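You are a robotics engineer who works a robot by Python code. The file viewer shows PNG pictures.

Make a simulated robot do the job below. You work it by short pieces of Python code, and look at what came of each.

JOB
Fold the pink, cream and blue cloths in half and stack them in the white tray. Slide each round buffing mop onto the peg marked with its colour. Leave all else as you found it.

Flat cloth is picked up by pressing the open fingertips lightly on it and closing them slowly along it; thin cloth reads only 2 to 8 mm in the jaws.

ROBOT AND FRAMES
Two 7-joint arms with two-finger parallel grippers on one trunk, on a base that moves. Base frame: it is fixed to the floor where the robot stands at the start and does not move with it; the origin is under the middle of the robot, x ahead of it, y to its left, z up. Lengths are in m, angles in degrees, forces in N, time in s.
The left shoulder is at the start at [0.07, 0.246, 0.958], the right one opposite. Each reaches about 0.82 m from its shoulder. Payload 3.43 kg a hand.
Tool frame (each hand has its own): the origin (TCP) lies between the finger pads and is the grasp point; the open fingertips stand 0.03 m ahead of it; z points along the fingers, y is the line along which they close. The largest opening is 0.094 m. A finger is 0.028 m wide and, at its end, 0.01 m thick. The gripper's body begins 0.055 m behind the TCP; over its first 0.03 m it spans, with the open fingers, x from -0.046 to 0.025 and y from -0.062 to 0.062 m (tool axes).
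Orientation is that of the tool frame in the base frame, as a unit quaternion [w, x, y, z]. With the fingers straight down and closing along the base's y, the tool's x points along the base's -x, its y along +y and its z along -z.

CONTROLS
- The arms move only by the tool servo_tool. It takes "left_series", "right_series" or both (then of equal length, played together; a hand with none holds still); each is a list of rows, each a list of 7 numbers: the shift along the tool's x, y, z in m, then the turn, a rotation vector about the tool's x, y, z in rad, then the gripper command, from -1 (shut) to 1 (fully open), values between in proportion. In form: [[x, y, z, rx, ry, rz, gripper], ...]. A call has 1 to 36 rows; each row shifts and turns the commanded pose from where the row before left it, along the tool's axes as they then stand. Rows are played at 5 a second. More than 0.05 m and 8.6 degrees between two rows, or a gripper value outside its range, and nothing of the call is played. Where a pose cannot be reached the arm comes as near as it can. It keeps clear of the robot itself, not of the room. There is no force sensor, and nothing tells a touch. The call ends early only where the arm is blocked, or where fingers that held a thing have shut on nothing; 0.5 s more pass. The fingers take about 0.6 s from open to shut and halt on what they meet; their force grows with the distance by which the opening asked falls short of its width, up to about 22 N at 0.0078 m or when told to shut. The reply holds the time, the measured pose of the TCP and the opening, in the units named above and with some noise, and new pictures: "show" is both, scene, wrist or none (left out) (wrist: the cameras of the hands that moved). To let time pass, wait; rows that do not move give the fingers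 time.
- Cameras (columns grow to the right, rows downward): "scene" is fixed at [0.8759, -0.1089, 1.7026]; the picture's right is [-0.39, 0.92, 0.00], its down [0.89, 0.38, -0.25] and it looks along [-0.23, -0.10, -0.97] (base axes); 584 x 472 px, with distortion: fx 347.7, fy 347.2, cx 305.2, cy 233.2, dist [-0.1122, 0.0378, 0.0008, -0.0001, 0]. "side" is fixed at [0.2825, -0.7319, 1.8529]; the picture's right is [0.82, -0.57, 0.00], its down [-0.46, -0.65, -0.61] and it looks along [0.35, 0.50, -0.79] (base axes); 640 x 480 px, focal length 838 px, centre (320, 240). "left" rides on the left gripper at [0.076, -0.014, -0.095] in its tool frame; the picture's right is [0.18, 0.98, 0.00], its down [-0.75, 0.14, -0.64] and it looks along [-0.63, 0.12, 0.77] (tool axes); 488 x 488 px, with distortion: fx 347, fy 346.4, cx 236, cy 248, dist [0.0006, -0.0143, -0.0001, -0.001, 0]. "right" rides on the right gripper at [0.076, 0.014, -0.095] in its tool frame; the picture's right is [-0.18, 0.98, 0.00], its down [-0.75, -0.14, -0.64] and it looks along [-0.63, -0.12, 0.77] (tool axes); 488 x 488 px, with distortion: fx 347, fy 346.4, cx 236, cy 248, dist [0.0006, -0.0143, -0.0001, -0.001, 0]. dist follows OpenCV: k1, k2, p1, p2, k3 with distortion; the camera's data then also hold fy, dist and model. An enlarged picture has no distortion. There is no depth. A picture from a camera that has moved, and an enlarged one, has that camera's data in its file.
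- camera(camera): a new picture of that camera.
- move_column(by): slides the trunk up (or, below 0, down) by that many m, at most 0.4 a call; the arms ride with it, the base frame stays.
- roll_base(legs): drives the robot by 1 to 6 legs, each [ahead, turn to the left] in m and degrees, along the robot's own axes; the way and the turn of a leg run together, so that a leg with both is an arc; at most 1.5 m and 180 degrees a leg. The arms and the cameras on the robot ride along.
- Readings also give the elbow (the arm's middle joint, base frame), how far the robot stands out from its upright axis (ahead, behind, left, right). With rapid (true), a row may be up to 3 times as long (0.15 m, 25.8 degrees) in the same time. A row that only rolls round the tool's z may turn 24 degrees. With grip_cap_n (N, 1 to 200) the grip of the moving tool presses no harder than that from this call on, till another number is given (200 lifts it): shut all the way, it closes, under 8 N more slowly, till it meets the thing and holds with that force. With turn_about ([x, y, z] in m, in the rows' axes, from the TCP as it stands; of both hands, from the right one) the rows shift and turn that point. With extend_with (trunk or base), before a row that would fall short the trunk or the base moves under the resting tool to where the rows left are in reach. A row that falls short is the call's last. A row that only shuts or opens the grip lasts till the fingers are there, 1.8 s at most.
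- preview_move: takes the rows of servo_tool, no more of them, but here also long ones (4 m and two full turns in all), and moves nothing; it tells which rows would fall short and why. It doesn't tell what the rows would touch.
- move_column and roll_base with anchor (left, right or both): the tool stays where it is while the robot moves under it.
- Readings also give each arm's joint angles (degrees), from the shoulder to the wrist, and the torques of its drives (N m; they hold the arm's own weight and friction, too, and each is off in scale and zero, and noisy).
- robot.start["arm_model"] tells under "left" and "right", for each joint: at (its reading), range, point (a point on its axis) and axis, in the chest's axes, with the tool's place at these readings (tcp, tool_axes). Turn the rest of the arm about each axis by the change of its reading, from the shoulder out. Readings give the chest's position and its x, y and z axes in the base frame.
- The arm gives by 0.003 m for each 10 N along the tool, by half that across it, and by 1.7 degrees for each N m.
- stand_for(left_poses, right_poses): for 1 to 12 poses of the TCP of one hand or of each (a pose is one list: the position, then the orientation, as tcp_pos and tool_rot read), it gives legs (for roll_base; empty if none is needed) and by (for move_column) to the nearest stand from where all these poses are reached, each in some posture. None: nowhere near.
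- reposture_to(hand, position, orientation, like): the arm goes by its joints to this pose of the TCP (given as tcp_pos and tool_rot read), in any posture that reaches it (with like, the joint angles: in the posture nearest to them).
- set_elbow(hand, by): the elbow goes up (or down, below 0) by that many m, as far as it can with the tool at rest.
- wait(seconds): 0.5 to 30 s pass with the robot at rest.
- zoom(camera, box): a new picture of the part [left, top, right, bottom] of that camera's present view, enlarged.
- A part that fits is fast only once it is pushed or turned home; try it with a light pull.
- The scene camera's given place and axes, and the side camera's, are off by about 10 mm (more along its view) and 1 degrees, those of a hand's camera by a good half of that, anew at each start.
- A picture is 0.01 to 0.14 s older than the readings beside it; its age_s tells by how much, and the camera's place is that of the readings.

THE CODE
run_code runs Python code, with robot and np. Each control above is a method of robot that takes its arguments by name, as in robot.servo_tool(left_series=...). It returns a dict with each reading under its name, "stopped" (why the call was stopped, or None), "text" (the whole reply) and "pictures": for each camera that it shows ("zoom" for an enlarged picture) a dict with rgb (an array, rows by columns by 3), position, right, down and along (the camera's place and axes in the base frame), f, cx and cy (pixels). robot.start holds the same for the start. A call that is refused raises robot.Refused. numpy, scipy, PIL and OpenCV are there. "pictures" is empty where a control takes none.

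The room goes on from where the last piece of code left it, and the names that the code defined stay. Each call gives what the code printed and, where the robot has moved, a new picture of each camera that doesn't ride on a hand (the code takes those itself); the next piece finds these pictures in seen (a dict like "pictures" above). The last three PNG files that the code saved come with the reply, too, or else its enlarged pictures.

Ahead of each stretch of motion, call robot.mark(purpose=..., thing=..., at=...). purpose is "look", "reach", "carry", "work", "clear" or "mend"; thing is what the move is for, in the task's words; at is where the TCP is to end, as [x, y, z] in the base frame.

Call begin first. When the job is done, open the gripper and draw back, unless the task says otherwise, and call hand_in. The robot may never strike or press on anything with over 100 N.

Request:
begin()

```text
The code runs in /workdir/runs/start0.
clock: 0.0
left_tcp_pos: [0.5698, 0.1936, 0.9181]
left_tool_rot: [0.001, 0.0, 1.0, 0.0]
left_finger_gap: 0.0939
left_joint angles: [148.2, 0.6, 9.3, 77.6, 18.7, -84.2, 33.7]
left_joint torques: [14.5, 1.97, 0.74, -6.7, 0.11, -0.19, -0.09]
left_elbow: [0.247, 0.244, 1.189]
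right_tcp_pos: [0.3853, -0.1755, 0.9185]
right_tool_rot: [0.0, -0.001, 1.0, 0.0]
right_finger_gap: 0.0939
right_joint angles: [152.4, 47.4, 50.4, 122.1, -21.3, -98.2, 87.2]
right_joint torques: [7.99, -1.76, 6.43, -5.36, -0.01, 0.01, -0.02]
right_elbow: [0.185, -0.444, 1.138]
trunk travel left (down, up): [-0.538, 0.302]
robot x, y, heading: [-0.0034, 0.0008, 0.2]
stands out: [0.63, 0.27, 0.31, 0.52]
chest position: [0.0001, 0.0, 0.958]
chest axes: [[1.0, 0.0, -0.0001], [0.0, 1.0, 0.0], [0.0001, 0.0, 1.0]]
at 0 s; pictures: scene, side
```

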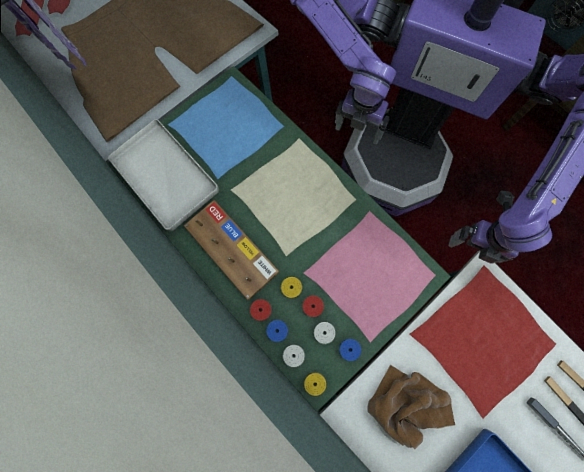

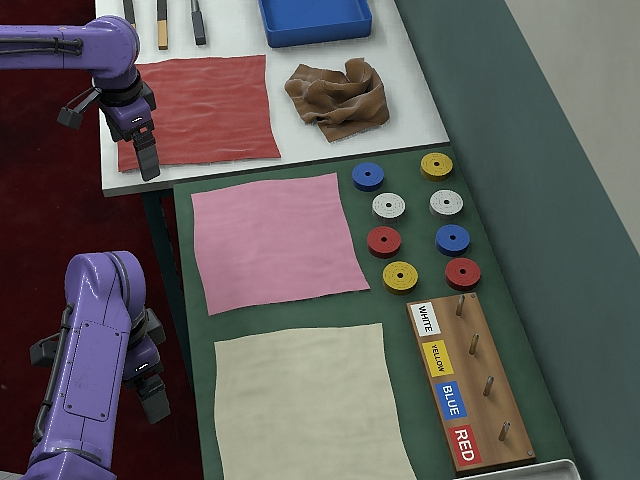

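```python
import numpy as np, cv2
from PIL import Image
print(robot.start.keys())
for k,v in robot.start.items():
    if k not in ('pictures','text'): print(k, v)
for k,p in robot.start['pictures'].items():
    print(k, {a:(b if a!='rgb' else b.shape) for a,b in p.items()})
def save(p,name,scale=1):
    im=Image.fromarray(p['rgb'] if isinstance(p,dict) else p)
    if scale!=1: im=im.resize((int(im.width*scale),int(im.height*scale)),Image.LANCZOS)
    im.save(name)
z1=robot.zoom(camera='scene',box=[90,50,310,270])
z2=robot.zoom(camera='scene',box=[170,180,390,400])
z3=robot.zoom(camera='side',box=[340,130,620,480])
for z in (z1,z2,z3):
    print({a:(b if a!='rgb' else b.shape) for a,b in z['pictures']['zoom'].items()})
```

```text
dict_keys(['stopped', 'text', 'clock', 'left_tcp_pos', 'left_tool_rot', 'left_finger_gap', 'left_joint angles', 'left_joint torques', 'left_elbow', 'right_tcp_pos', 'right_tool_rot', 'right_finger_gap', 'right_joint angles', 'right_joint torques', 'right_elbow', 'trunk travel left (down, up)', 'robot x, y, heading', 'stands out', 'chest position', 'chest axes', 'pictures', 'arm_model'])
stopped None
clock 0.0
left_tcp_pos [0.5698, 0.1936, 0.9181]
left_tool_rot [0.001, 0.0, 1.0, 0.0]
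left_finger_gap 0.0939
left_joint angles [148.2, 0.6, 9.3, 77.6, 18.7, -84.2, 33.7]
left_joint torques [14.5, 1.97, 0.74, -6.7, 0.11, -0.19, -0.09]
left_elbow [0.247, 0.244, 1.189]
right_tcp_pos [0.3853, -0.1755, 0.9185]
right_tool_rot [0.0, -0.001, 1.0, 0.0]
right_finger_gap 0.0939
right_joint angles [152.4, 47.4, 50.4, 122.1, -21.3, -98.2, 87.2]
right_joint torques [7.99, -1.76, 6.43, -5.36, -0.01, 0.01, -0.02]
right_elbow [0.185, -0.444, 1.138]
trunk travel left (down, up) [-0.538, 0.302]
robot x, y, heading [-0.0034, 0.0008, 0.2]
stands out [0.63, 0.27, 0.31, 0.52]
chest position [0.0001, 0.0, 0.958]
chest axes [[1.0, 0.0, -0.0001], [0.0, 1.0, 0.0], [0.0001, 0.0, 1.0]]
arm_model {'left': {'at': [148.23, 0.56, 9.27, 77.64, 18.69, -84.18, 33.73], 'range': [[-66.0, 170.0], [-23.0, 147.0], [-147.0, 147.0], [2.0, 144.0], [-164.0, 164.0], [-164.0, 164.0], [-172.0, 172.0]], 'point': [[0.0699, 0.1771, 0.0001], [0.0699, 0.2463, 0.0001], [0.1156, 0.2472, 0.0739], [0.2472, 0.2444, 0.2309], [0.357, 0.2291, 0.2241], [0.5692, 0.1938, 0.1504], [0.5693, 0.1937, 0.0954]], 'axis': [[0.0, -1.0, 0.0], [-0.8502, 0.0, 0.5264], [-0.5264, -0.0098, -0.8502], [0.1319, 0.9869, -0.093], [-0.9332, 0.1552, 0.3242], [-0.4821, -0.7197, 0.4997], [-0.002, 0.0006, 1.0]], 'slides': [False, False, False, False, False, False, False], 'tcp': [0.5696, 0.1936, -0.0396], 'tool_axes': [[-1.0, 0.0004, -0.002], [0.0004, 1.0, -0.0006], [0.002, -0.0006, -1.0]]}, 'right': {'at': [152.4, 47.35, 50.43, 122.05, -21.3, -98.23, 87.22], 'range': [[-66.0, 170.0], [-23.0, 147.0], [-147.0, 147.0], [2.0, 144.0], [-164.0, 164.0], [-164.0, 164.0], [-172.0, 172.0]], 'point': [[0.0699, -0.177, 0.0001], [0.0699, -0.2462, 0.0001], [0.0971, -0.3101, 0.0522], [0.1853, -0.4437, 0.1801], [0.2634, -0.3648, 0.1832], [0.385, -0.1754, 0.1507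], [0.385, -0.1754, 0.0957]], 'axis': [[0.0, -1.0, 0.0], [0.8863, 0.0, -0.4631], [0.3138, -0.7355, 0.6005], [-0.4662, 0.4316, 0.7723], [0.5346, 0.833, -0.1429], [0.8652, -0.0405, -0.4998], [0.0004, -0.0003, -1.0]], 'slides': [False, False, False, False, False, False, False], 'tcp': [0.385, -0.1754, -0.0393], 'tool_axes': [[-1.0, -0.002, -0.0004], [-0.002, 1.0, -0.0003], [0.0004, -0.0003, -1.0]]}}
scene {'position': array([ 0.8759, -0.1089,  1.7026]), 'right': array([-0.3903,  0.9207,  0.    ]), 'down': array([ 0.8921,  0.3781, -0.2472]), 'along': array([-0.2276, -0.0965, -0.969 ]), 'f': 347.7, 'cx': 305.2, 'cy': 233.2, 'fy': 347.2, 'dist': array([-1.122e-01,  3.780e-02,  8.000e-04, -1.000e-04,  0.000e+00]), 'model': 'radial', 'age_s': 0.121, 'rgb': (472, 584, 3)}
right {'position': array([ 0.3104, -0.161 ,  1.0136]), 'right': array([1.818e-01, 9.834e-01, 4.000e-04]), 'down': array([ 0.7536, -0.1395,  0.6425]), 'along': array([ 0.6318, -0.1165, -0.7664]), 'f': 347.0, 'cx': 236.0, 'cy': 248.0, 'fy': 346.4, 'dist': array([ 0.0006, -0.0143, -0.0001, -0.001 ,  0.    ]), 'model': 'radial', 'age_s': 0.123, 'rgb': (488, 488, 3)}
left {'position': array([0.4943, 0.1788, 1.0136]), 'right': array([-1.842e-01,  9.829e-01, -4.000e-04]), 'down': array([0.7523, 0.1412, 0.6434]), 'along': array([ 0.6325,  0.1183, -0.7655]), 'f': 347.0, 'cx': 236.0, 'cy': 248.0, 'fy': 346.4, 'dist': array([ 0.0006, -0.0143, -0.0001, -0.001 ,  0.    ]), 'model': 'radial', 'age_s': 0.113, 'rgb': (488, 488, 3)}
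side {'position': array([ 0.2825, -0.7319,  1.8529]), 'right': array([ 0.8183, -0.5748,  0.    ]), 'down': array([-0.4557, -0.6486, -0.6096]), 'along': array([ 0.3505,  0.4988, -0.7927]), 'f': 837.8, 'cx': 320.0, 'cy': 240.0, 'age_s': 0.1, 'rgb': (480, 640, 3)}
{'position': array([ 0.8759, -0.1089,  1.7026]), 'right': array([-0.3903,  0.9207,  0.    ]), 'down': array([ 0.8921,  0.3781, -0.2472]), 'along': array([-0.2276, -0.0965, -0.969 ]), 'f': 704.1, 'cx': 519.6, 'cy': 397.2, 'age_s': 0.121, 'rgb': (475, 584, 3)}
{'position': array([ 0.8759, -0.1089,  1.7026]), 'right': array([-0.3903,  0.9207,  0.    ]), 'down': array([ 0.8921,  0.3781, -0.2472]), 'along': array([-0.2276, -0.0965, -0.969 ]), 'f': 723.8, 'cx': 347.3, 'cy': 113.2, 'age_s': 0.121, 'rgb': (475, 584, 3)}
{'position': array([ 0.2825, -0.7319,  1.8529]), 'right': array([ 0.8183, -0.5748,  0.    ]), 'down': array([-0.4557, -0.6486, -0.6096]), 'along': array([ 0.3505,  0.4988, -0.7927]), 'f': 1149.0, 'cx': 201.1, 'cy': 150.9, 'age_s': 0.1, 'rgb': (480, 640, 3)}
at 0 s; pictures: 002_zoom.png, 003_zoom.png, 004_zoom.png
```

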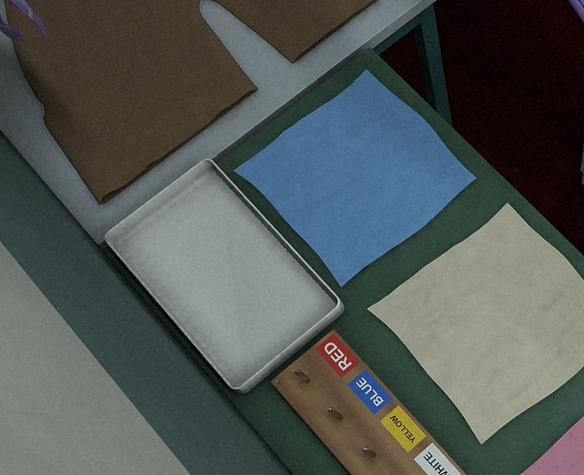

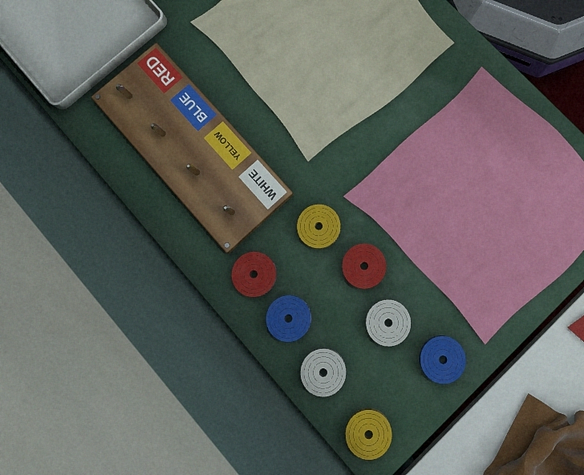

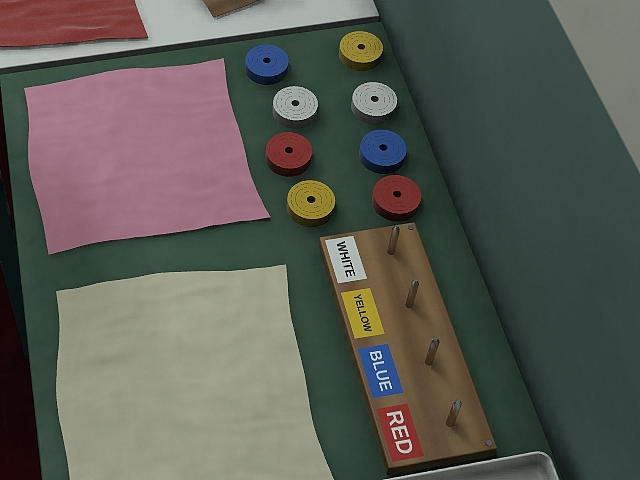

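```python
S0=robot.start['pictures']
save(S0['left'],'l0.png',1.6); save(S0['right'],'r0.png',1.6); save(S0['scene'],'s0.png',2)
```

```text
at 0 s; pictures: l0.png, r0.png, s0.png
```

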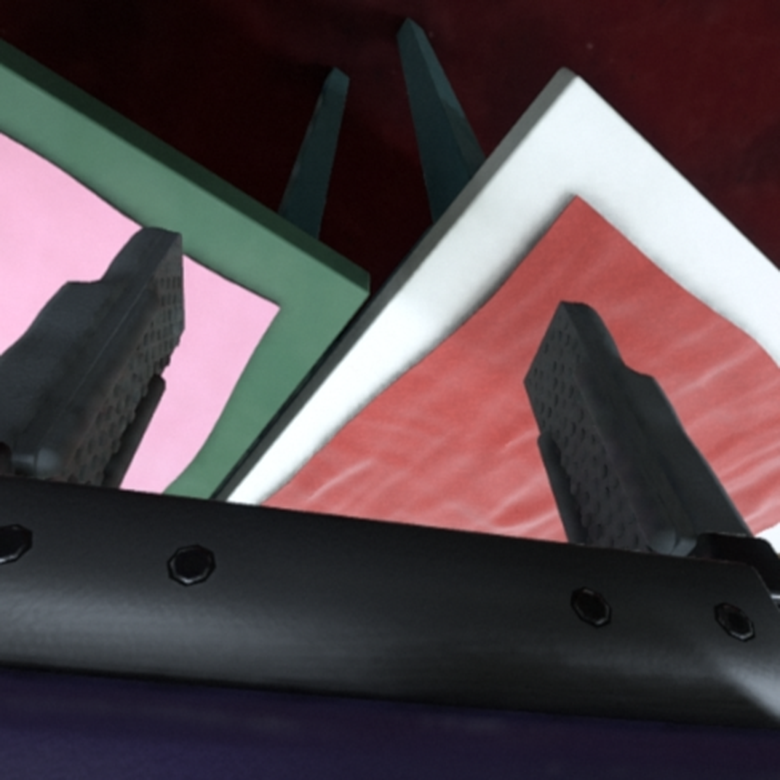

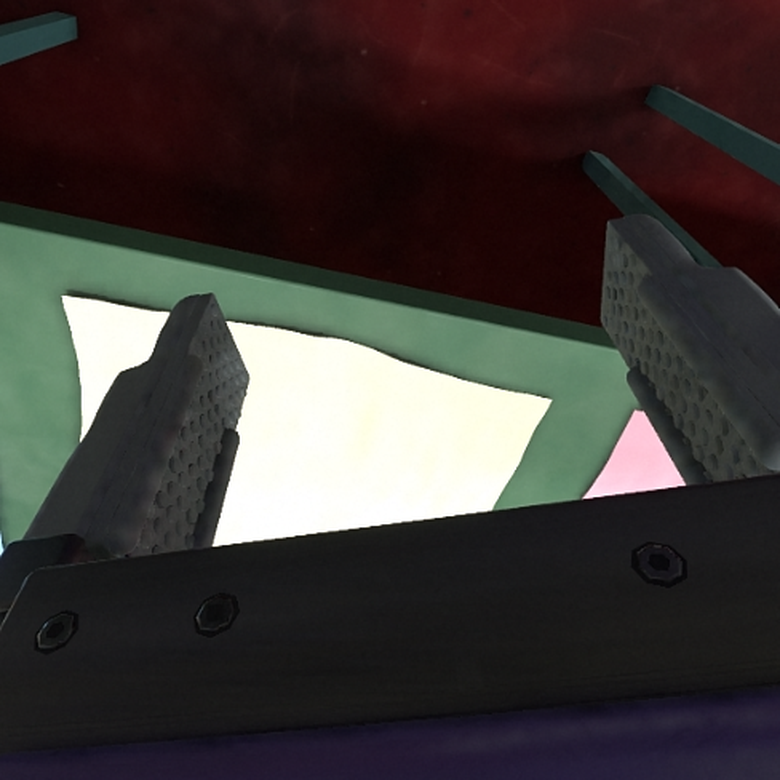

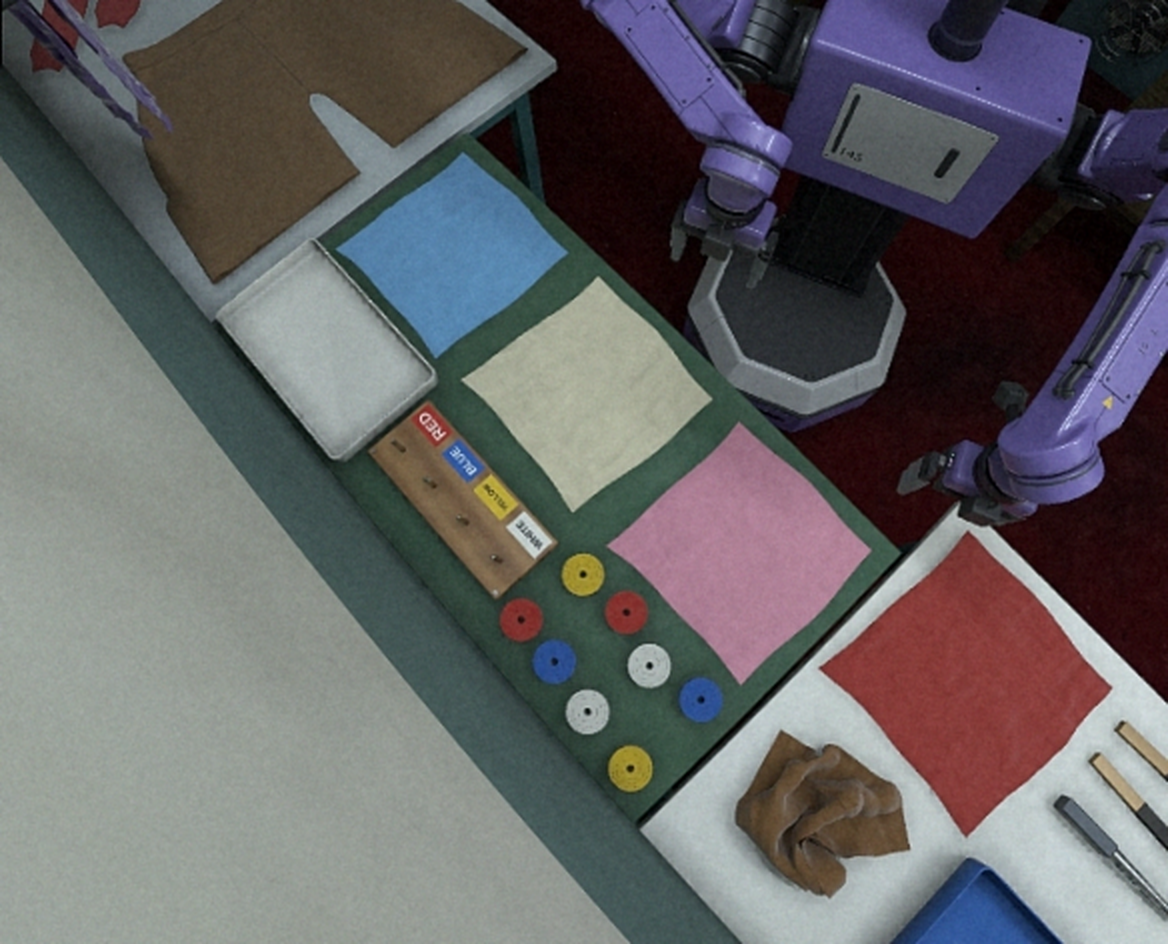

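```python
from scipy.spatial.transform import Rotation as Rot
from scipy.optimize import least_squares
def Kd(p):
    K=np.array([[p['f'],0,p['cx']],[0,p.get('fy',p['f']),p['cy']],[0,0,1.]])
    d=np.array(p['dist'],float) if 'dist' in p else np.zeros(5)
    return K,d
def camR(p):
    M=np.array([p['right'],p['down'],p['along']],float).T
    U,s,Vt=np.linalg.svd(M); return U@Vt
def ray(p,uv):
    K,d=Kd(p)
    n=cv2.undistortPointsIter(np.array([[uv]],float),K,d,None,None,(3,50,1e-9))[0,0]
    v=camR(p)@np.array([n[0],n[1],1.]); return np.array(p['position'],float), v/np.linalg.norm(v)
def onz(p,uv,z):
    o,v=ray(p,uv); return o+v*(z-o[2])/v[2]
def proj(p,X):
    K,d=Kd(p); X=np.atleast_2d(np.array(X,float))
    Xc=(X-np.array(p['position']))@camR(p)
    uv,_=cv2.projectPoints(Xc,np.zeros(3),np.zeros(3),K,d); return uv[:,0,:]
def tri(obs):
    A=np.zeros((3,3));b=np.zeros(3)
    rs=[ray(p,uv) for p,uv in obs]
    for o,v in rs:
        M=np.eye(3)-np.outer(v,v);A+=M;b+=M@o
    X=np.linalg.solve(A,b)
    return X,[float(np.linalg.norm((np.eye(3)-np.outer(v,v))@(X-o))) for o,v in rs]
np.set_printoptions(precision=4,suppress=True,linewidth=160)
Z1,Z2,Z3=[z['pictures']['zoom'] for z in (z1,z2,z3)]
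pairs={'y1':((318.5,226),(311,199.5)),'r1':((364,266),(289,150)),'w1':((388.5,323),(295,103)),'b1':((443,359.5),(267,61)),
'r2':((253.5,274),(397,194)),'b2':((288.5,318),(383,147.5)),'w2':((323,372.5),(374.5,98.5)),'y2':((368.5,434.5),(361,47)),
'pinkFR':((344.5,197),(270,218)),'pinkFL':((485.5,343),(224,59)),'pinkNR':((482,67),(49,254)),'creamFL':((308,161),(286,265)),'creamNL':((454,43),(57,291))}
for k,(a,b) in pairs.items():
    print(k,*tri([(Z2,a),(Z3,b)]))
print(tri([(S0['scene'],(435.5,275)),(S0['side'],(191.5,194)),(S0['left'],(279/1.6,305/1.6))]))
print(tri([(S0['scene'],(435.5,275)),(S0['left'],(279/1.6,305/1.6))]))
print(tri([(Z2,(454,43)),(Z3,(57,291)),(S0['right'],(552/1.6,400/1.6))]))
```

```text
y1 [ 0.814  -0.1816  0.7807] [0.006868308314157217, 0.006868308314157268]
r1 [ 0.8374 -0.1099  0.7799] [0.007257800568550559, 0.0072578005685504186]
w1 [ 0.8888 -0.0558  0.778 ] [0.007204525820252721, 0.007204525820252737]
b1 [0.9029 0.0206 0.7766] [0.008026813188819282, 0.008026813188819338]
r2 [ 0.8997 -0.2323  0.7796] [0.006531650031073485, 0.006531650031073388]
b2 [ 0.9312 -0.1708  0.7784] [0.006842843737322494, 0.006842843737322571]
w2 [ 0.9728 -0.1066  0.7776] [0.006824759294941564, 0.006824759294941793]
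y2 [ 1.0161 -0.0293  0.7749] [0.007124362373151871, 0.007124362373151989]
pinkFR [ 0.7662 -0.1671  0.7669] [0.007690146627618678, 0.00769014662761863]
pinkFL [0.8653 0.0623 0.7675] [0.009090635360571893, 0.009090635360571883]
pinkNR [ 0.534  -0.0657  0.7728] [0.008643116134304456, 0.008643116134304686]
creamFL [ 0.7415 -0.2291  0.7698] [0.007370472221513283, 0.007370472221513234]
creamNL [ 0.5168 -0.1124  0.7735] [0.008418512097043156, 0.008418512097043173]
(array([0.635 , 0.1588, 0.7811]), [0.010344937038448883, 0.009395045646081195, 0.00310270791189572])
(array([0.6319, 0.1615, 0.7942]), [0.0031069464824591245, 0.003106946482459067])
(array([ 0.5185, -0.1098,  0.7796]), [0.0062209432669736225, 0.011972348661192364, 0.007808338682767182])
at 0 s; pictures: none, as the robot has not moved
```

```python
def zoom(cam,box):
    return robot.zoom(camera=cam,box=[int(b) for b in box])['pictures']['zoom']
Zpeg=zoom('side',[420,280,560,470])
Zmop=zoom('side',[345,145,505,305])
Ztray=zoom('scene',[100,110,230,240])
save(Zpeg,'a.png',2);save(Zmop,'b.png',2);save(Ztray,'c.png',2)
```

```text
at 0 s; pictures: a.png, b.png, c.png
```

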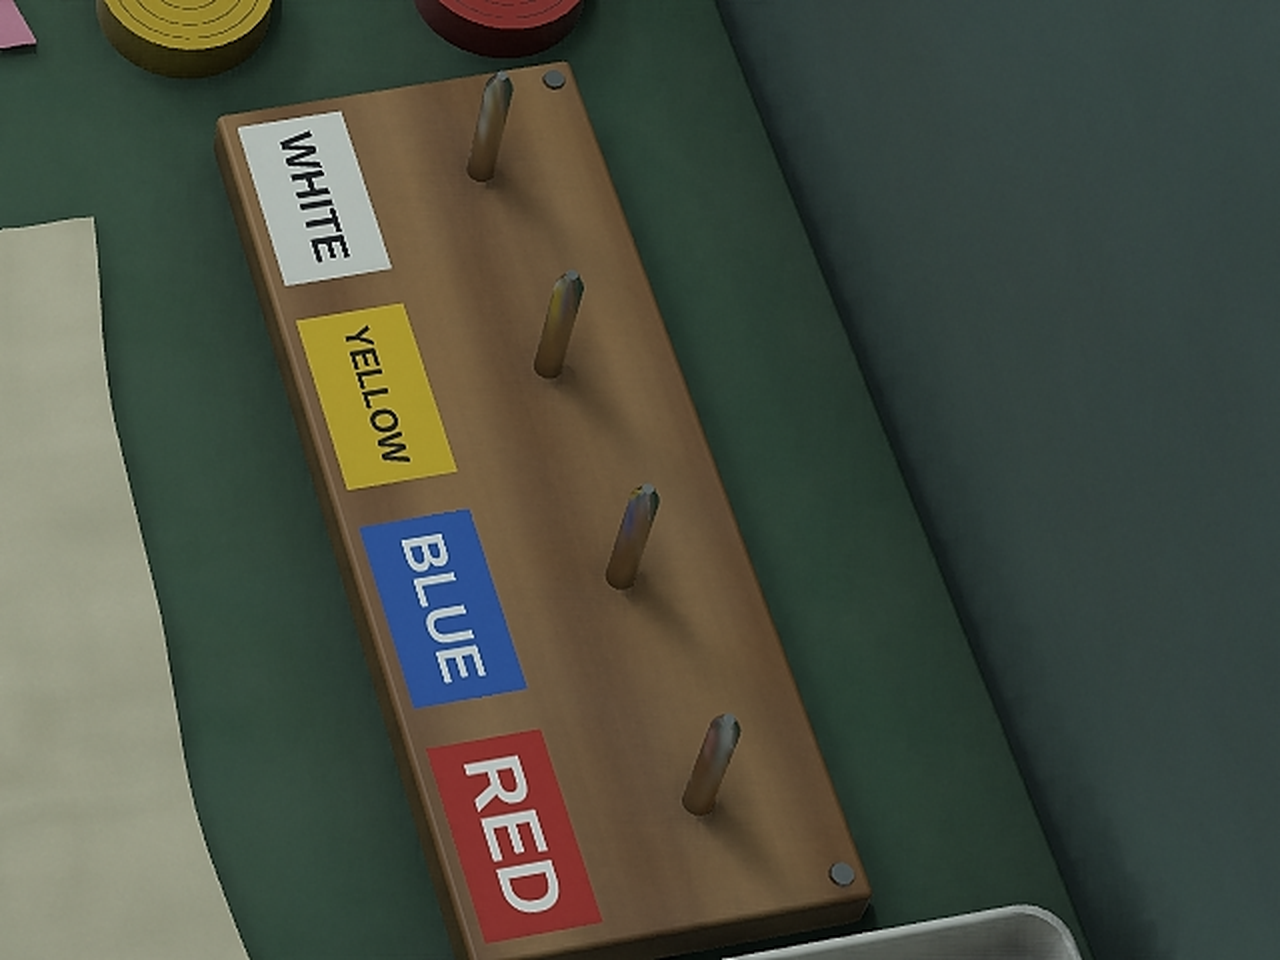

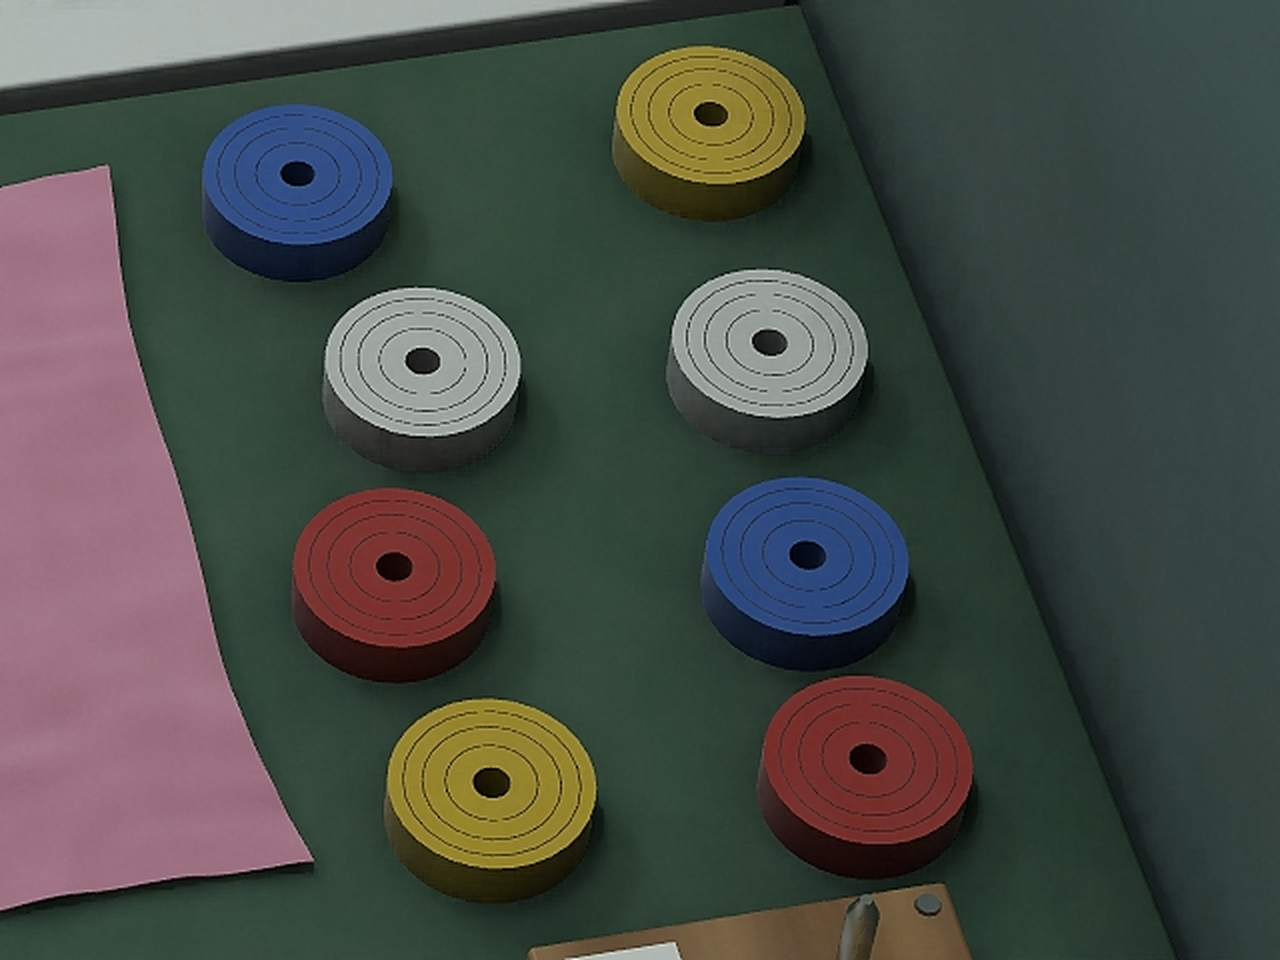

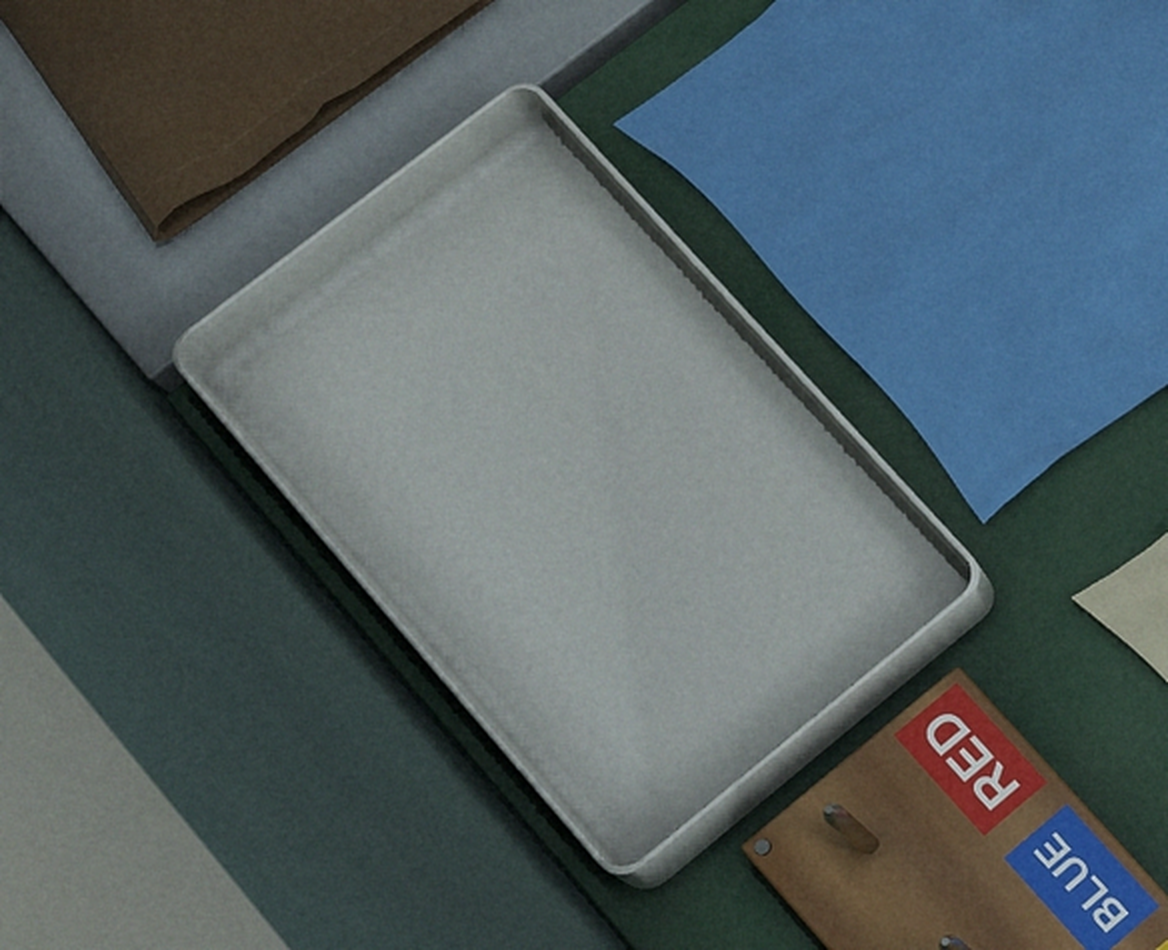

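```python
Speg=zoom('scene',[180,195,290,305])
Smop=zoom('scene',[240,270,370,400])
Scl=zoom('scene',[160,65,450,350])
save(Speg,'a.png',2);save(Smop,'b.png',2);save(Scl,'c.png',2)
```

```text
at 0 s; pictures: a.png, b.png, c.png
```

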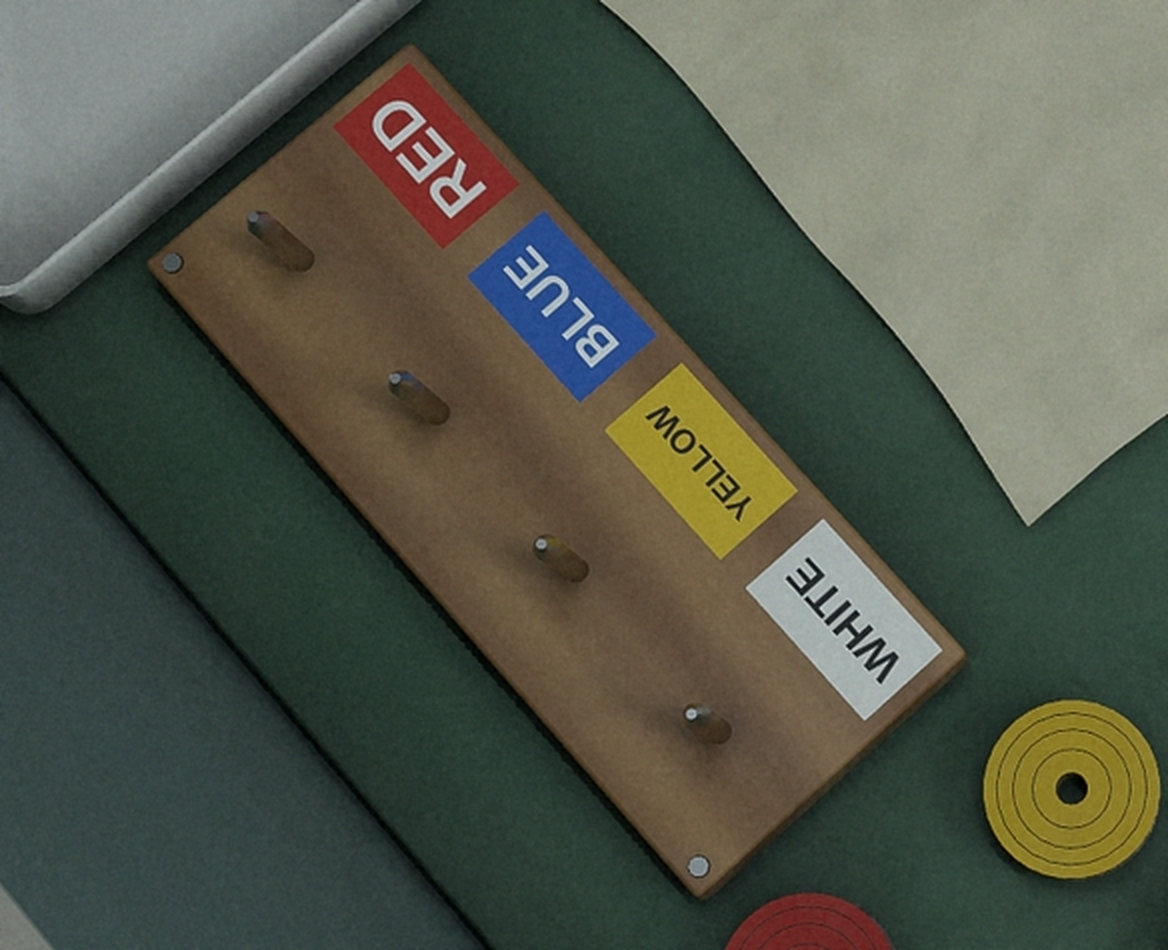

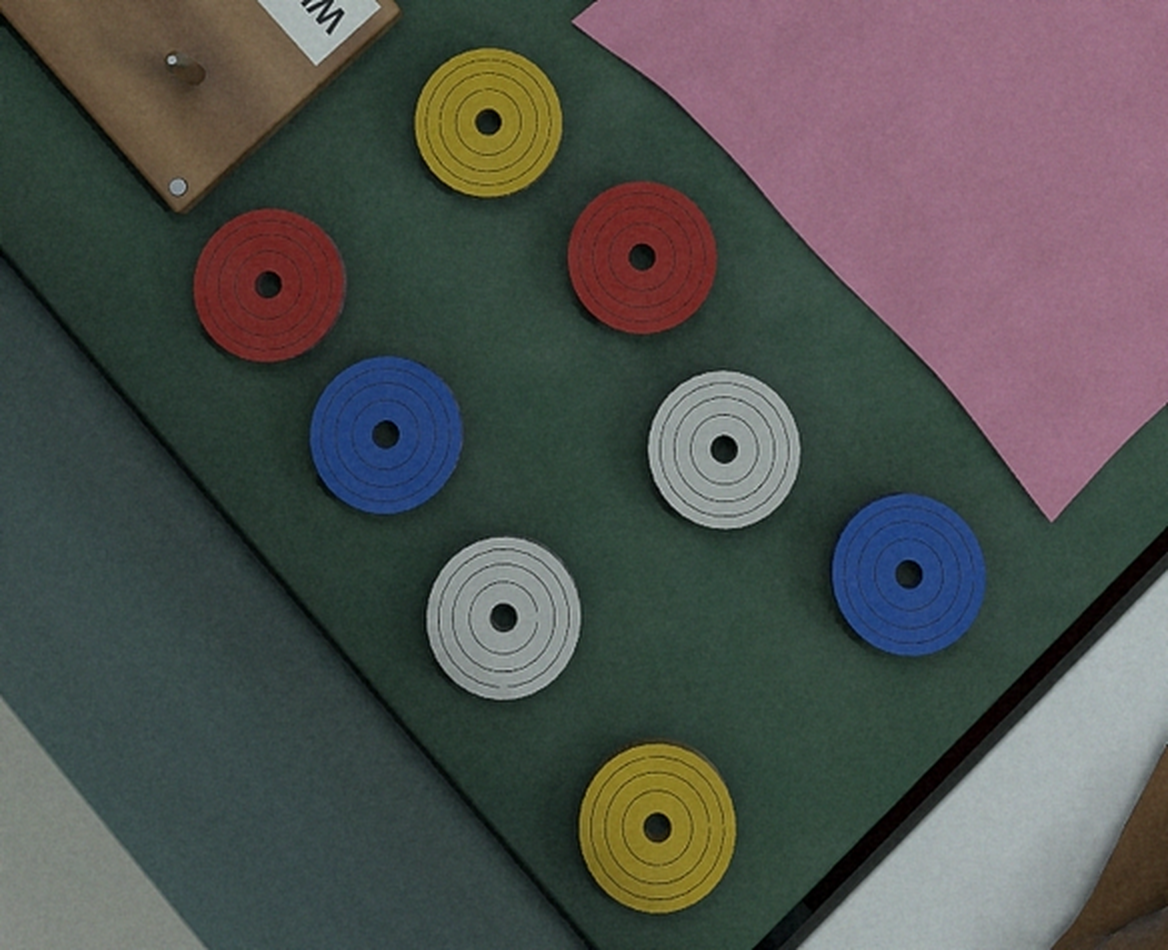

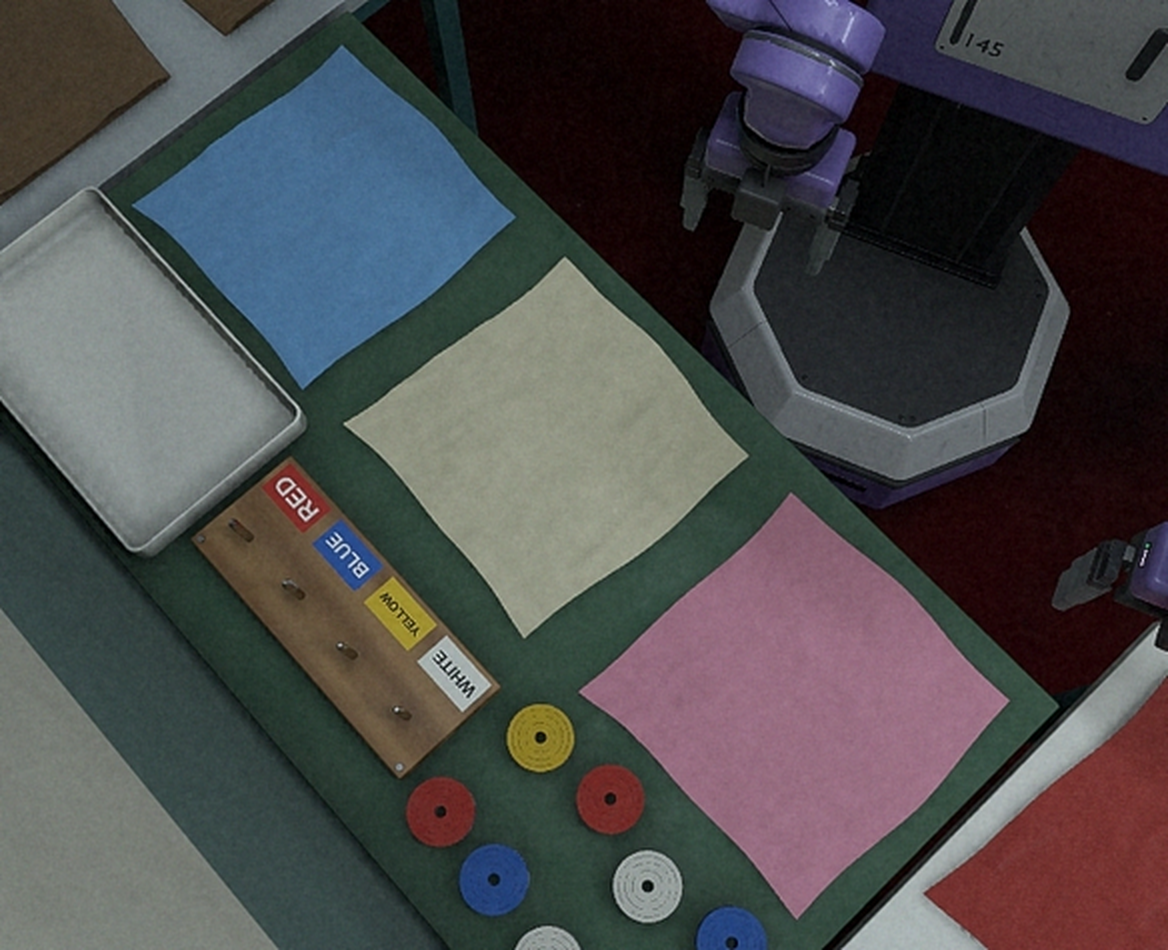

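```python
Sg1=zoom('scene',[315,80,415,165])
Sg2=zoom('scene',[435,190,535,275])
Dg1=zoom('side',[80,90,200,200])
Dg2=zoom('side',[90,330,210,440])
def toolpts(r,h,gap=None):
    P=np.array(r[h+'_tcp_pos']);q=r[h+'_tool_rot'];R=Rot.from_quat([q[1],q[2],q[3],q[0]]).as_matrix()
    g=r[h+'_finger_gap']/2
    out=[]
    for s in(-1,1):
        out.append([P+R@np.array([x,s*y,0.03]) for x,y in((-.014,g),(.014,g),(.014,g+.01),(-.014,g+.01))])
    return np.array(out)
def draw(p,polys,scale=2,col=(255,255,0)):
    im=np.array(Image.fromarray(p['rgb']).resize((p['rgb'].shape[1]*scale,p['rgb'].shape[0]*scale),Image.LANCZOS))
    for P in polys:
        uv=(proj(p,P)+0.5)*scale-0.5
        if len(uv)==1: cv2.drawMarker(im,tuple(int(round(a)) for a in uv[0]),col,cv2.MARKER_CROSS,12,1)
        else: cv2.polylines(im,[np.round(uv).astype(np.int32)],True,col,1)
    return im
st=robot.start
def gam(im,g=0.6): return (255*(im/255.)**g).astype(np.uint8)
a=np.hstack([draw(Sg1,toolpts(st,'right'),1),draw(Sg2,toolpts(st,'left'),1)])
b=np.hstack([draw(Dg2,toolpts(st,'right'),1),draw(Dg1,toolpts(st,'left'),1)])
save(gam(a),'a.png');save(gam(b),'b.png')
c=np.hstack([draw(S0['left'],toolpts(st,'left'),1),draw(S0['right'],toolpts(st,'right'),1)])
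save(gam(c),'c.png',1.3)
```

```text
at 0 s; pictures: a.png, b.png, c.png
```

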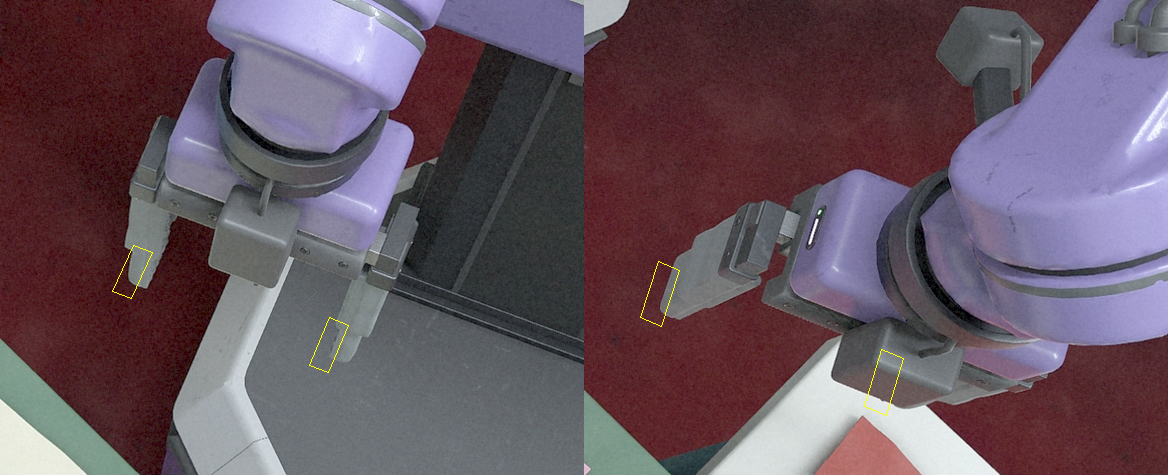

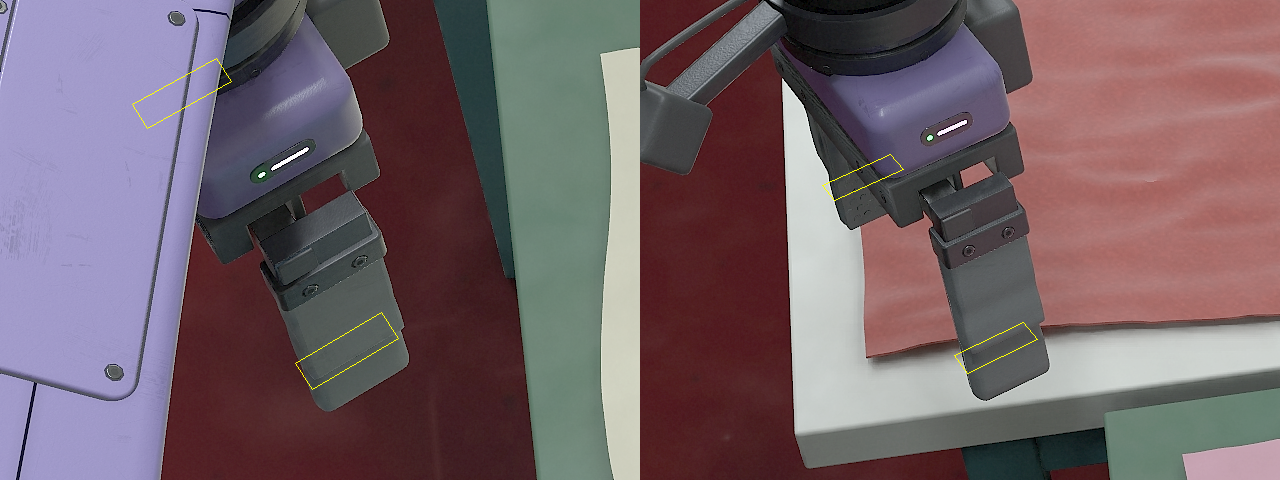

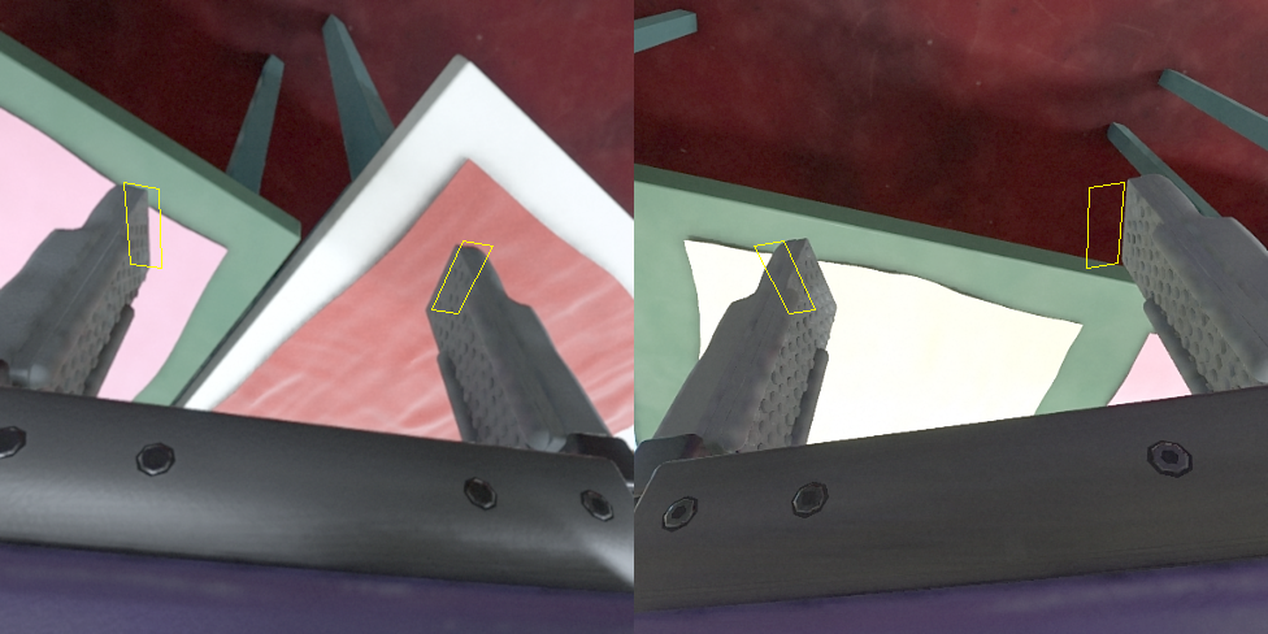

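```python
def qR(q): return Rot.from_quat([q[1],q[2],q[3],q[0]]).as_matrix()
def Rq(R):
    x,y,z,w=Rot.from_matrix(R).as_quat(); return [w,x,y,z]
OBS=[]  # (cam, pic, name, uv, sigma px)
def add(cam,p,s,d,sig=1.0):
    for k,uv in d.items(): OBS.append((cam,p,k,np.array(uv,float)/s,sig))
add('side',Zpeg,2,dict(tW=(502,76),tY=(572,276),tB=(647,490),tR=(728,719),sW=(554,78),sR=(842,873),
 lW1=(238,127),lW2=(343,111),lW3=(391,268),lW4=(285,286),lY1=(296,320),lY2=(403,304),lY3=(457,471),lY4=(348,490),
 lB1=(360,527),lB2=(470,509),lB3=(527,687),lB4=(414,708),lR1=(427,749),lR2=(542,730),lR3=(602,921),lR4=(485,943),cCFL=(94,217),cPFR=(36,44)),0.7)
add('scene',Speg,2,dict(tR=(254,217),tB=(395,379),tY=(541,544),tW=(692,714),sR=(172,263),sW=(699,865),
 lW1=(942,650),lW2=(865,720),lW3=(746,588),lW4=(824,519),lY1=(798,490),lY2=(722,559),lY3=(605,430),lY4=(682,363),
 lB1=(657,335),lB2=(581,402),lB3=(468,277),lB4=(544,211),lR1=(519,183),lR2=(444,249),lR3=(333,127),lR4=(409,63),cCFL=(1029,526)),0.7)
add('side',Zmop,2,dict(mb1=(297,173),my2=(711,113),mw1=(423,360),mw2=(769,342),mr1=(394,566),mb2=(807,554),my1=(491,782),mr2=(868,758),cPFL=(108,165),cPFR=(314,861)),0.7)
add('scene',Smop,2,dict(my1=(488,121),mr1=(642,257),mw1=(724,449),mb1=(909,573),mr2=(268,284),mb2=(385,433),mw2=(504,617),my2=(657,827),cPFR=(572,21),cPFL=(1052,522)),0.7)
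add('scene',Scl,2,dict(cBNR=(343,45),cBNL=(515,216),cBFL=(304,389),cBFR=(132,206),cCNR=(565,257),cCNL=(748,456),cCFL=(525,637),cCFR=(344,424),cPNR=(792,492),cPNL=(1009,702),cPFL=(797,918),cPFR=(579,692)),0.7)
add('side',Z3,1,dict(cPNL=(24,88),cPNR=(49,254),cCNL=(57,291)))
add('left',S0['left'],1.6,dict(cPNL=(279,305),xred=(577,195)))
add('right',S0['right'],1.6,dict(cCNR=(62,295),cCNL=(552,400),cPNR=(636,410)))
add('scene',Sg2,1,dict(xred=(279,417)),1.5); add('side',Dg1,1,dict(xred=(227,357),cPNL=(543,454)),1.5); add('side',Dg2,1,dict(cCNL=(601,54)),1.5)
# tool-fixed observations: (cam,pic,hand,readings,fn(par)->tool point,uv,sig)
TOBS=[]
def addt(cam,p,hand,r,s,items,sig):
    P=np.array(r[hand+'_tcp_pos']);R=qR(r[hand+'_tool_rot'])
    for fn,uv in items: TOBS.append((cam,p,P,R,fn,np.array(uv,float)/s,sig))
g=0.047
scr=lambda s,i:(lambda t:np.array([t[0],s*t[2+i],t[1]]))
tip=lambda sx,sy:(lambda t:np.array([sx*t[4],sy*g,t[5]]))
addt('left',S0['left'],'left',st,1.6,[(scr(-1,1),(12,543)),(scr(-1,0),(191,564)),(scr(1,0),(591,607)),(scr(1,1),(734,621))],1)
addt('right',S0['right'],'right',st,1.6,[(scr(-1,1),(56,631)),(scr(-1,0),(216,613)),(scr(1,0),(659,564))],1)
addt('left',S0['left'],'left',st,1.6,[(tip(1,-1),(181,233)),(tip(-1,-1),(185,325)),(tip(1,1),(561,302)),(tip(-1,1),(525,375))],3)
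addt('right',S0['right'],'right',st,1.6,[(tip(1,-1),(213,293)),(tip(-1,-1),(248,375)),(tip(1,1),(608,221)),(tip(-1,1),(602,325))],3)
fx=lambda *a:(lambda t:np.array(a))
addt('side',Dg2,'right',st,1,[(fx(0,-.054,.03),(368,390))],5)
addt('side',Dg1,'left',st,1,[(fx(0,-.054,.03),(1017-640,387))],5)
addt('scene',Sg1,'right',st,1,[(fx(-.013,-.0505,.03),(138,287)),(fx(-.013,.0505,.03),(343,362))],4)
addt('scene',Sg2,'left',st,1,[(fx(-.013,-.054,.03),(667-584,318))],4)
CAMS=['scene','side','left','right']
def corr(p,d):
    q=dict(p);R=camR(p);q['position']=np.array(p['position'])+R@d[:3];R2=R@Rot.from_rotvec(d[3:]).as_matrix()
    q['right'],q['down'],q['along']=R2.T; return q
def fproj(p,d,X):
    R=camR(p);o=np.array(p['position'])+R@d[:3];R2=R@Rot.from_rotvec(d[3:]).as_matrix()
    c=(X-o)@R2;x=c[0]/c[2];y=c[1]/c[2]
    if 'dist' in p:
        k1,k2,p1,p2,k3=p['dist'];r2=x*x+y*y;f=1+k1*r2+k2*r2*r2
        x,y=x*f+2*p1*x*y+p2*(r2+2*x*x),y*f+p1*(r2+2*y*y)+2*p2*x*y
    return np.array([p['f']*x+p['cx'],p.get('fy',p['f'])*y+p['cy']])
GZ={'c':(0.775,0.0015),'m':(0.79,0.0002),'l':(0.79,0.0002),'t':(0.84,0.0002)}
T0=np.array([0.024,-0.045,0.018,0.035,0.013,0.03]);TS=np.array([.01,.01,.01,.01,.001,.001])
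EXTRA=[]
def BA(verbose=True):
    global DC,PT,ZZ,TP
    names=sorted({o[2] for o in OBS});ix={n:i for i,n in enumerate(names)}
    X0=[]
    for n in names:
        o=[o for o in OBS if o[2]==n][0]; X0.append(onz(o[1],o[3],GZ.get(n[0],(0.79,))[0]))
    gk=list(GZ)
    x0=np.r_[np.zeros(24),T0,[GZ[k][0] for k in gk],np.ravel(X0)];n0=30+len(gk)
    sp={'scene':[.007,.007,.012]+[.012]*3,'side':[.007,.007,.012]+[.012]*3,'left':[.004]*3+[.008]*3,'right':[.004]*3+[.008]*3}
    def res(x):
        D=dict(zip(CAMS,x[:24].reshape(4,6)));t=x[24:30];z=dict(zip(gk,x[30:n0]));X=x[n0:].reshape(-1,3)
        r=[(fproj(p,D[c],X[ix[n]])-uv)/s for c,p,n,uv,s in OBS]
        r+=[(fproj(p,D[c],P+R@fn(t))-uv)/s for c,p,P,R,fn,uv,s in TOBS]
        r+=[D[c]/sp[c] for c in CAMS]+[(t-T0)/TS]
        r+=[[(X[ix[n]][2]-z[n[0]])/GZ[n[0]][1]] for n in names if n[0] in GZ]
        r+=[np.atleast_1d(f(D,z,{n:X[ix[n]] for n in names})) for f in EXTRA]
        return np.concatenate(r)
    s=least_squares(res,x0,x_scale=0.01,loss='soft_l1',f_scale=2)
    x=s.x;DC=dict(zip(CAMS,x[:24].reshape(4,6)));TP=x[24:30];ZZ=dict(zip(gk,x[30:n0]));PT=dict(zip(names,x[n0:].reshape(-1,3)))
    sd=np.sqrt(np.diag(np.linalg.pinv(s.jac.T@s.jac)))
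    if verbose:
        for c in CAMS: print(c,DC[c][:3]*1000,np.degrees(DC[c][3:]))
        print('tool',TP,'z',ZZ,'sd z',sd[30:n0],'sd pt',sd[n0:n0+3],'cost',s.cost)
        r=s.fun
        for i,o in enumerate(OBS):
            if np.abs(r[2*i:2*i+2]).max()>2: print('  out',o[0],o[2],r[2*i:2*i+2]*o[4])
        for i,o in enumerate(TOBS):
            j=i+len(OBS)
            if np.abs(r[2*j:2*j+2]).max()>1.5: print('  tout',o[0],o[5],r[2*j:2*j+2]*o[6])
BA()
for k,v in PT.items(): print(k,v)
```

```text
scene [ -6.0083 -10.5155   3.8969] [-0.7368 -0.1146  0.1435]
side [ 0.3027 -3.0199 -0.439 ] [ 0.3301 -0.2449  0.1269]
left [ 3.0129  0.0235 -0.0584] [-0.0377 -0.0659 -0.325 ]
right [-10.172    1.1849   4.2957] [-0.1482  0.3098  0.5337]
tool [ 0.026  -0.0647  0.0208  0.0377  0.0132  0.0293] z {'c': np.float64(0.7857779798439792), 'm': np.float64(0.7983624033583475), 'l': np.float64(0.8002264594578905), 't': np.float64(0.849244421238402)} sd z [0.0015 0.0017 0.0016 0.0017] sd pt [0.0021 0.0023 0.0021] cost 27.783460676284232
  tout scene [343. 362.] [-8.5435 -3.0376]
cBFL [ 0.6149 -0.4959  0.7858]
cBFR [ 0.5146 -0.7212  0.7858]
cBNL [ 0.3878 -0.3927  0.7858]
cBNR [ 0.2851 -0.617   0.7858]
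cCFL [ 0.7431 -0.2285  0.7853]
cCFR [ 0.6307 -0.4492  0.7858]
cCNL [ 0.5204 -0.1129  0.7853]
cCNR [ 0.4104 -0.3335  0.7872]
cPFL [0.865  0.0581 0.7863]
cPFR [ 0.7667 -0.1693  0.786 ]
cPNL [0.6362 0.1605 0.7854]
cPNR [ 0.5373 -0.0672  0.7851]
lB1 [ 0.735  -0.3588  0.8003]
lB2 [ 0.7638 -0.3719  0.8002]
lB3 [ 0.741  -0.4222  0.8002]
lB4 [ 0.712  -0.4093  0.8002]
lR1 [ 0.7069 -0.4206  0.8003]
lR2 [ 0.7358 -0.4337  0.8002]
lR3 [ 0.713  -0.4839  0.8002]
lR4 [ 0.6841 -0.471   0.8002]
lW1 [ 0.7909 -0.2356  0.8003]
lW2 [ 0.8199 -0.2489  0.8002]
lW3 [ 0.7967 -0.2992  0.8002]
lW4 [ 0.7677 -0.2861  0.8002]
lY1 [ 0.7628 -0.2971  0.8003]
lY2 [ 0.7916 -0.3102  0.8002]
lY3 [ 0.7688 -0.3609  0.8002]
lY4 [ 0.7399 -0.3479  0.8002]
mb1 [0.9005 0.0157 0.7984]
mb2 [ 0.9287 -0.1726  0.7984]
mr1 [ 0.8365 -0.1121  0.7984]
mr2 [ 0.8979 -0.2326  0.7984]
mw1 [ 0.8869 -0.0598  0.7984]
mw2 [ 0.969  -0.1095  0.7983]
my1 [ 0.8136 -0.1825  0.7984]
my2 [ 1.0113 -0.0341  0.7984]
sR [ 0.7732 -0.5104  0.8007]
sW [ 0.8788 -0.2768  0.8013]
tB [ 0.7841 -0.4117  0.8492]
tR [ 0.7561 -0.4731  0.8493]
tW [ 0.8401 -0.2884  0.8493]
tY [ 0.8121 -0.3501  0.8492]
xred [0.5592 0.2759 0.7873]
at 0 s; pictures: none, as the robot has not moved
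```

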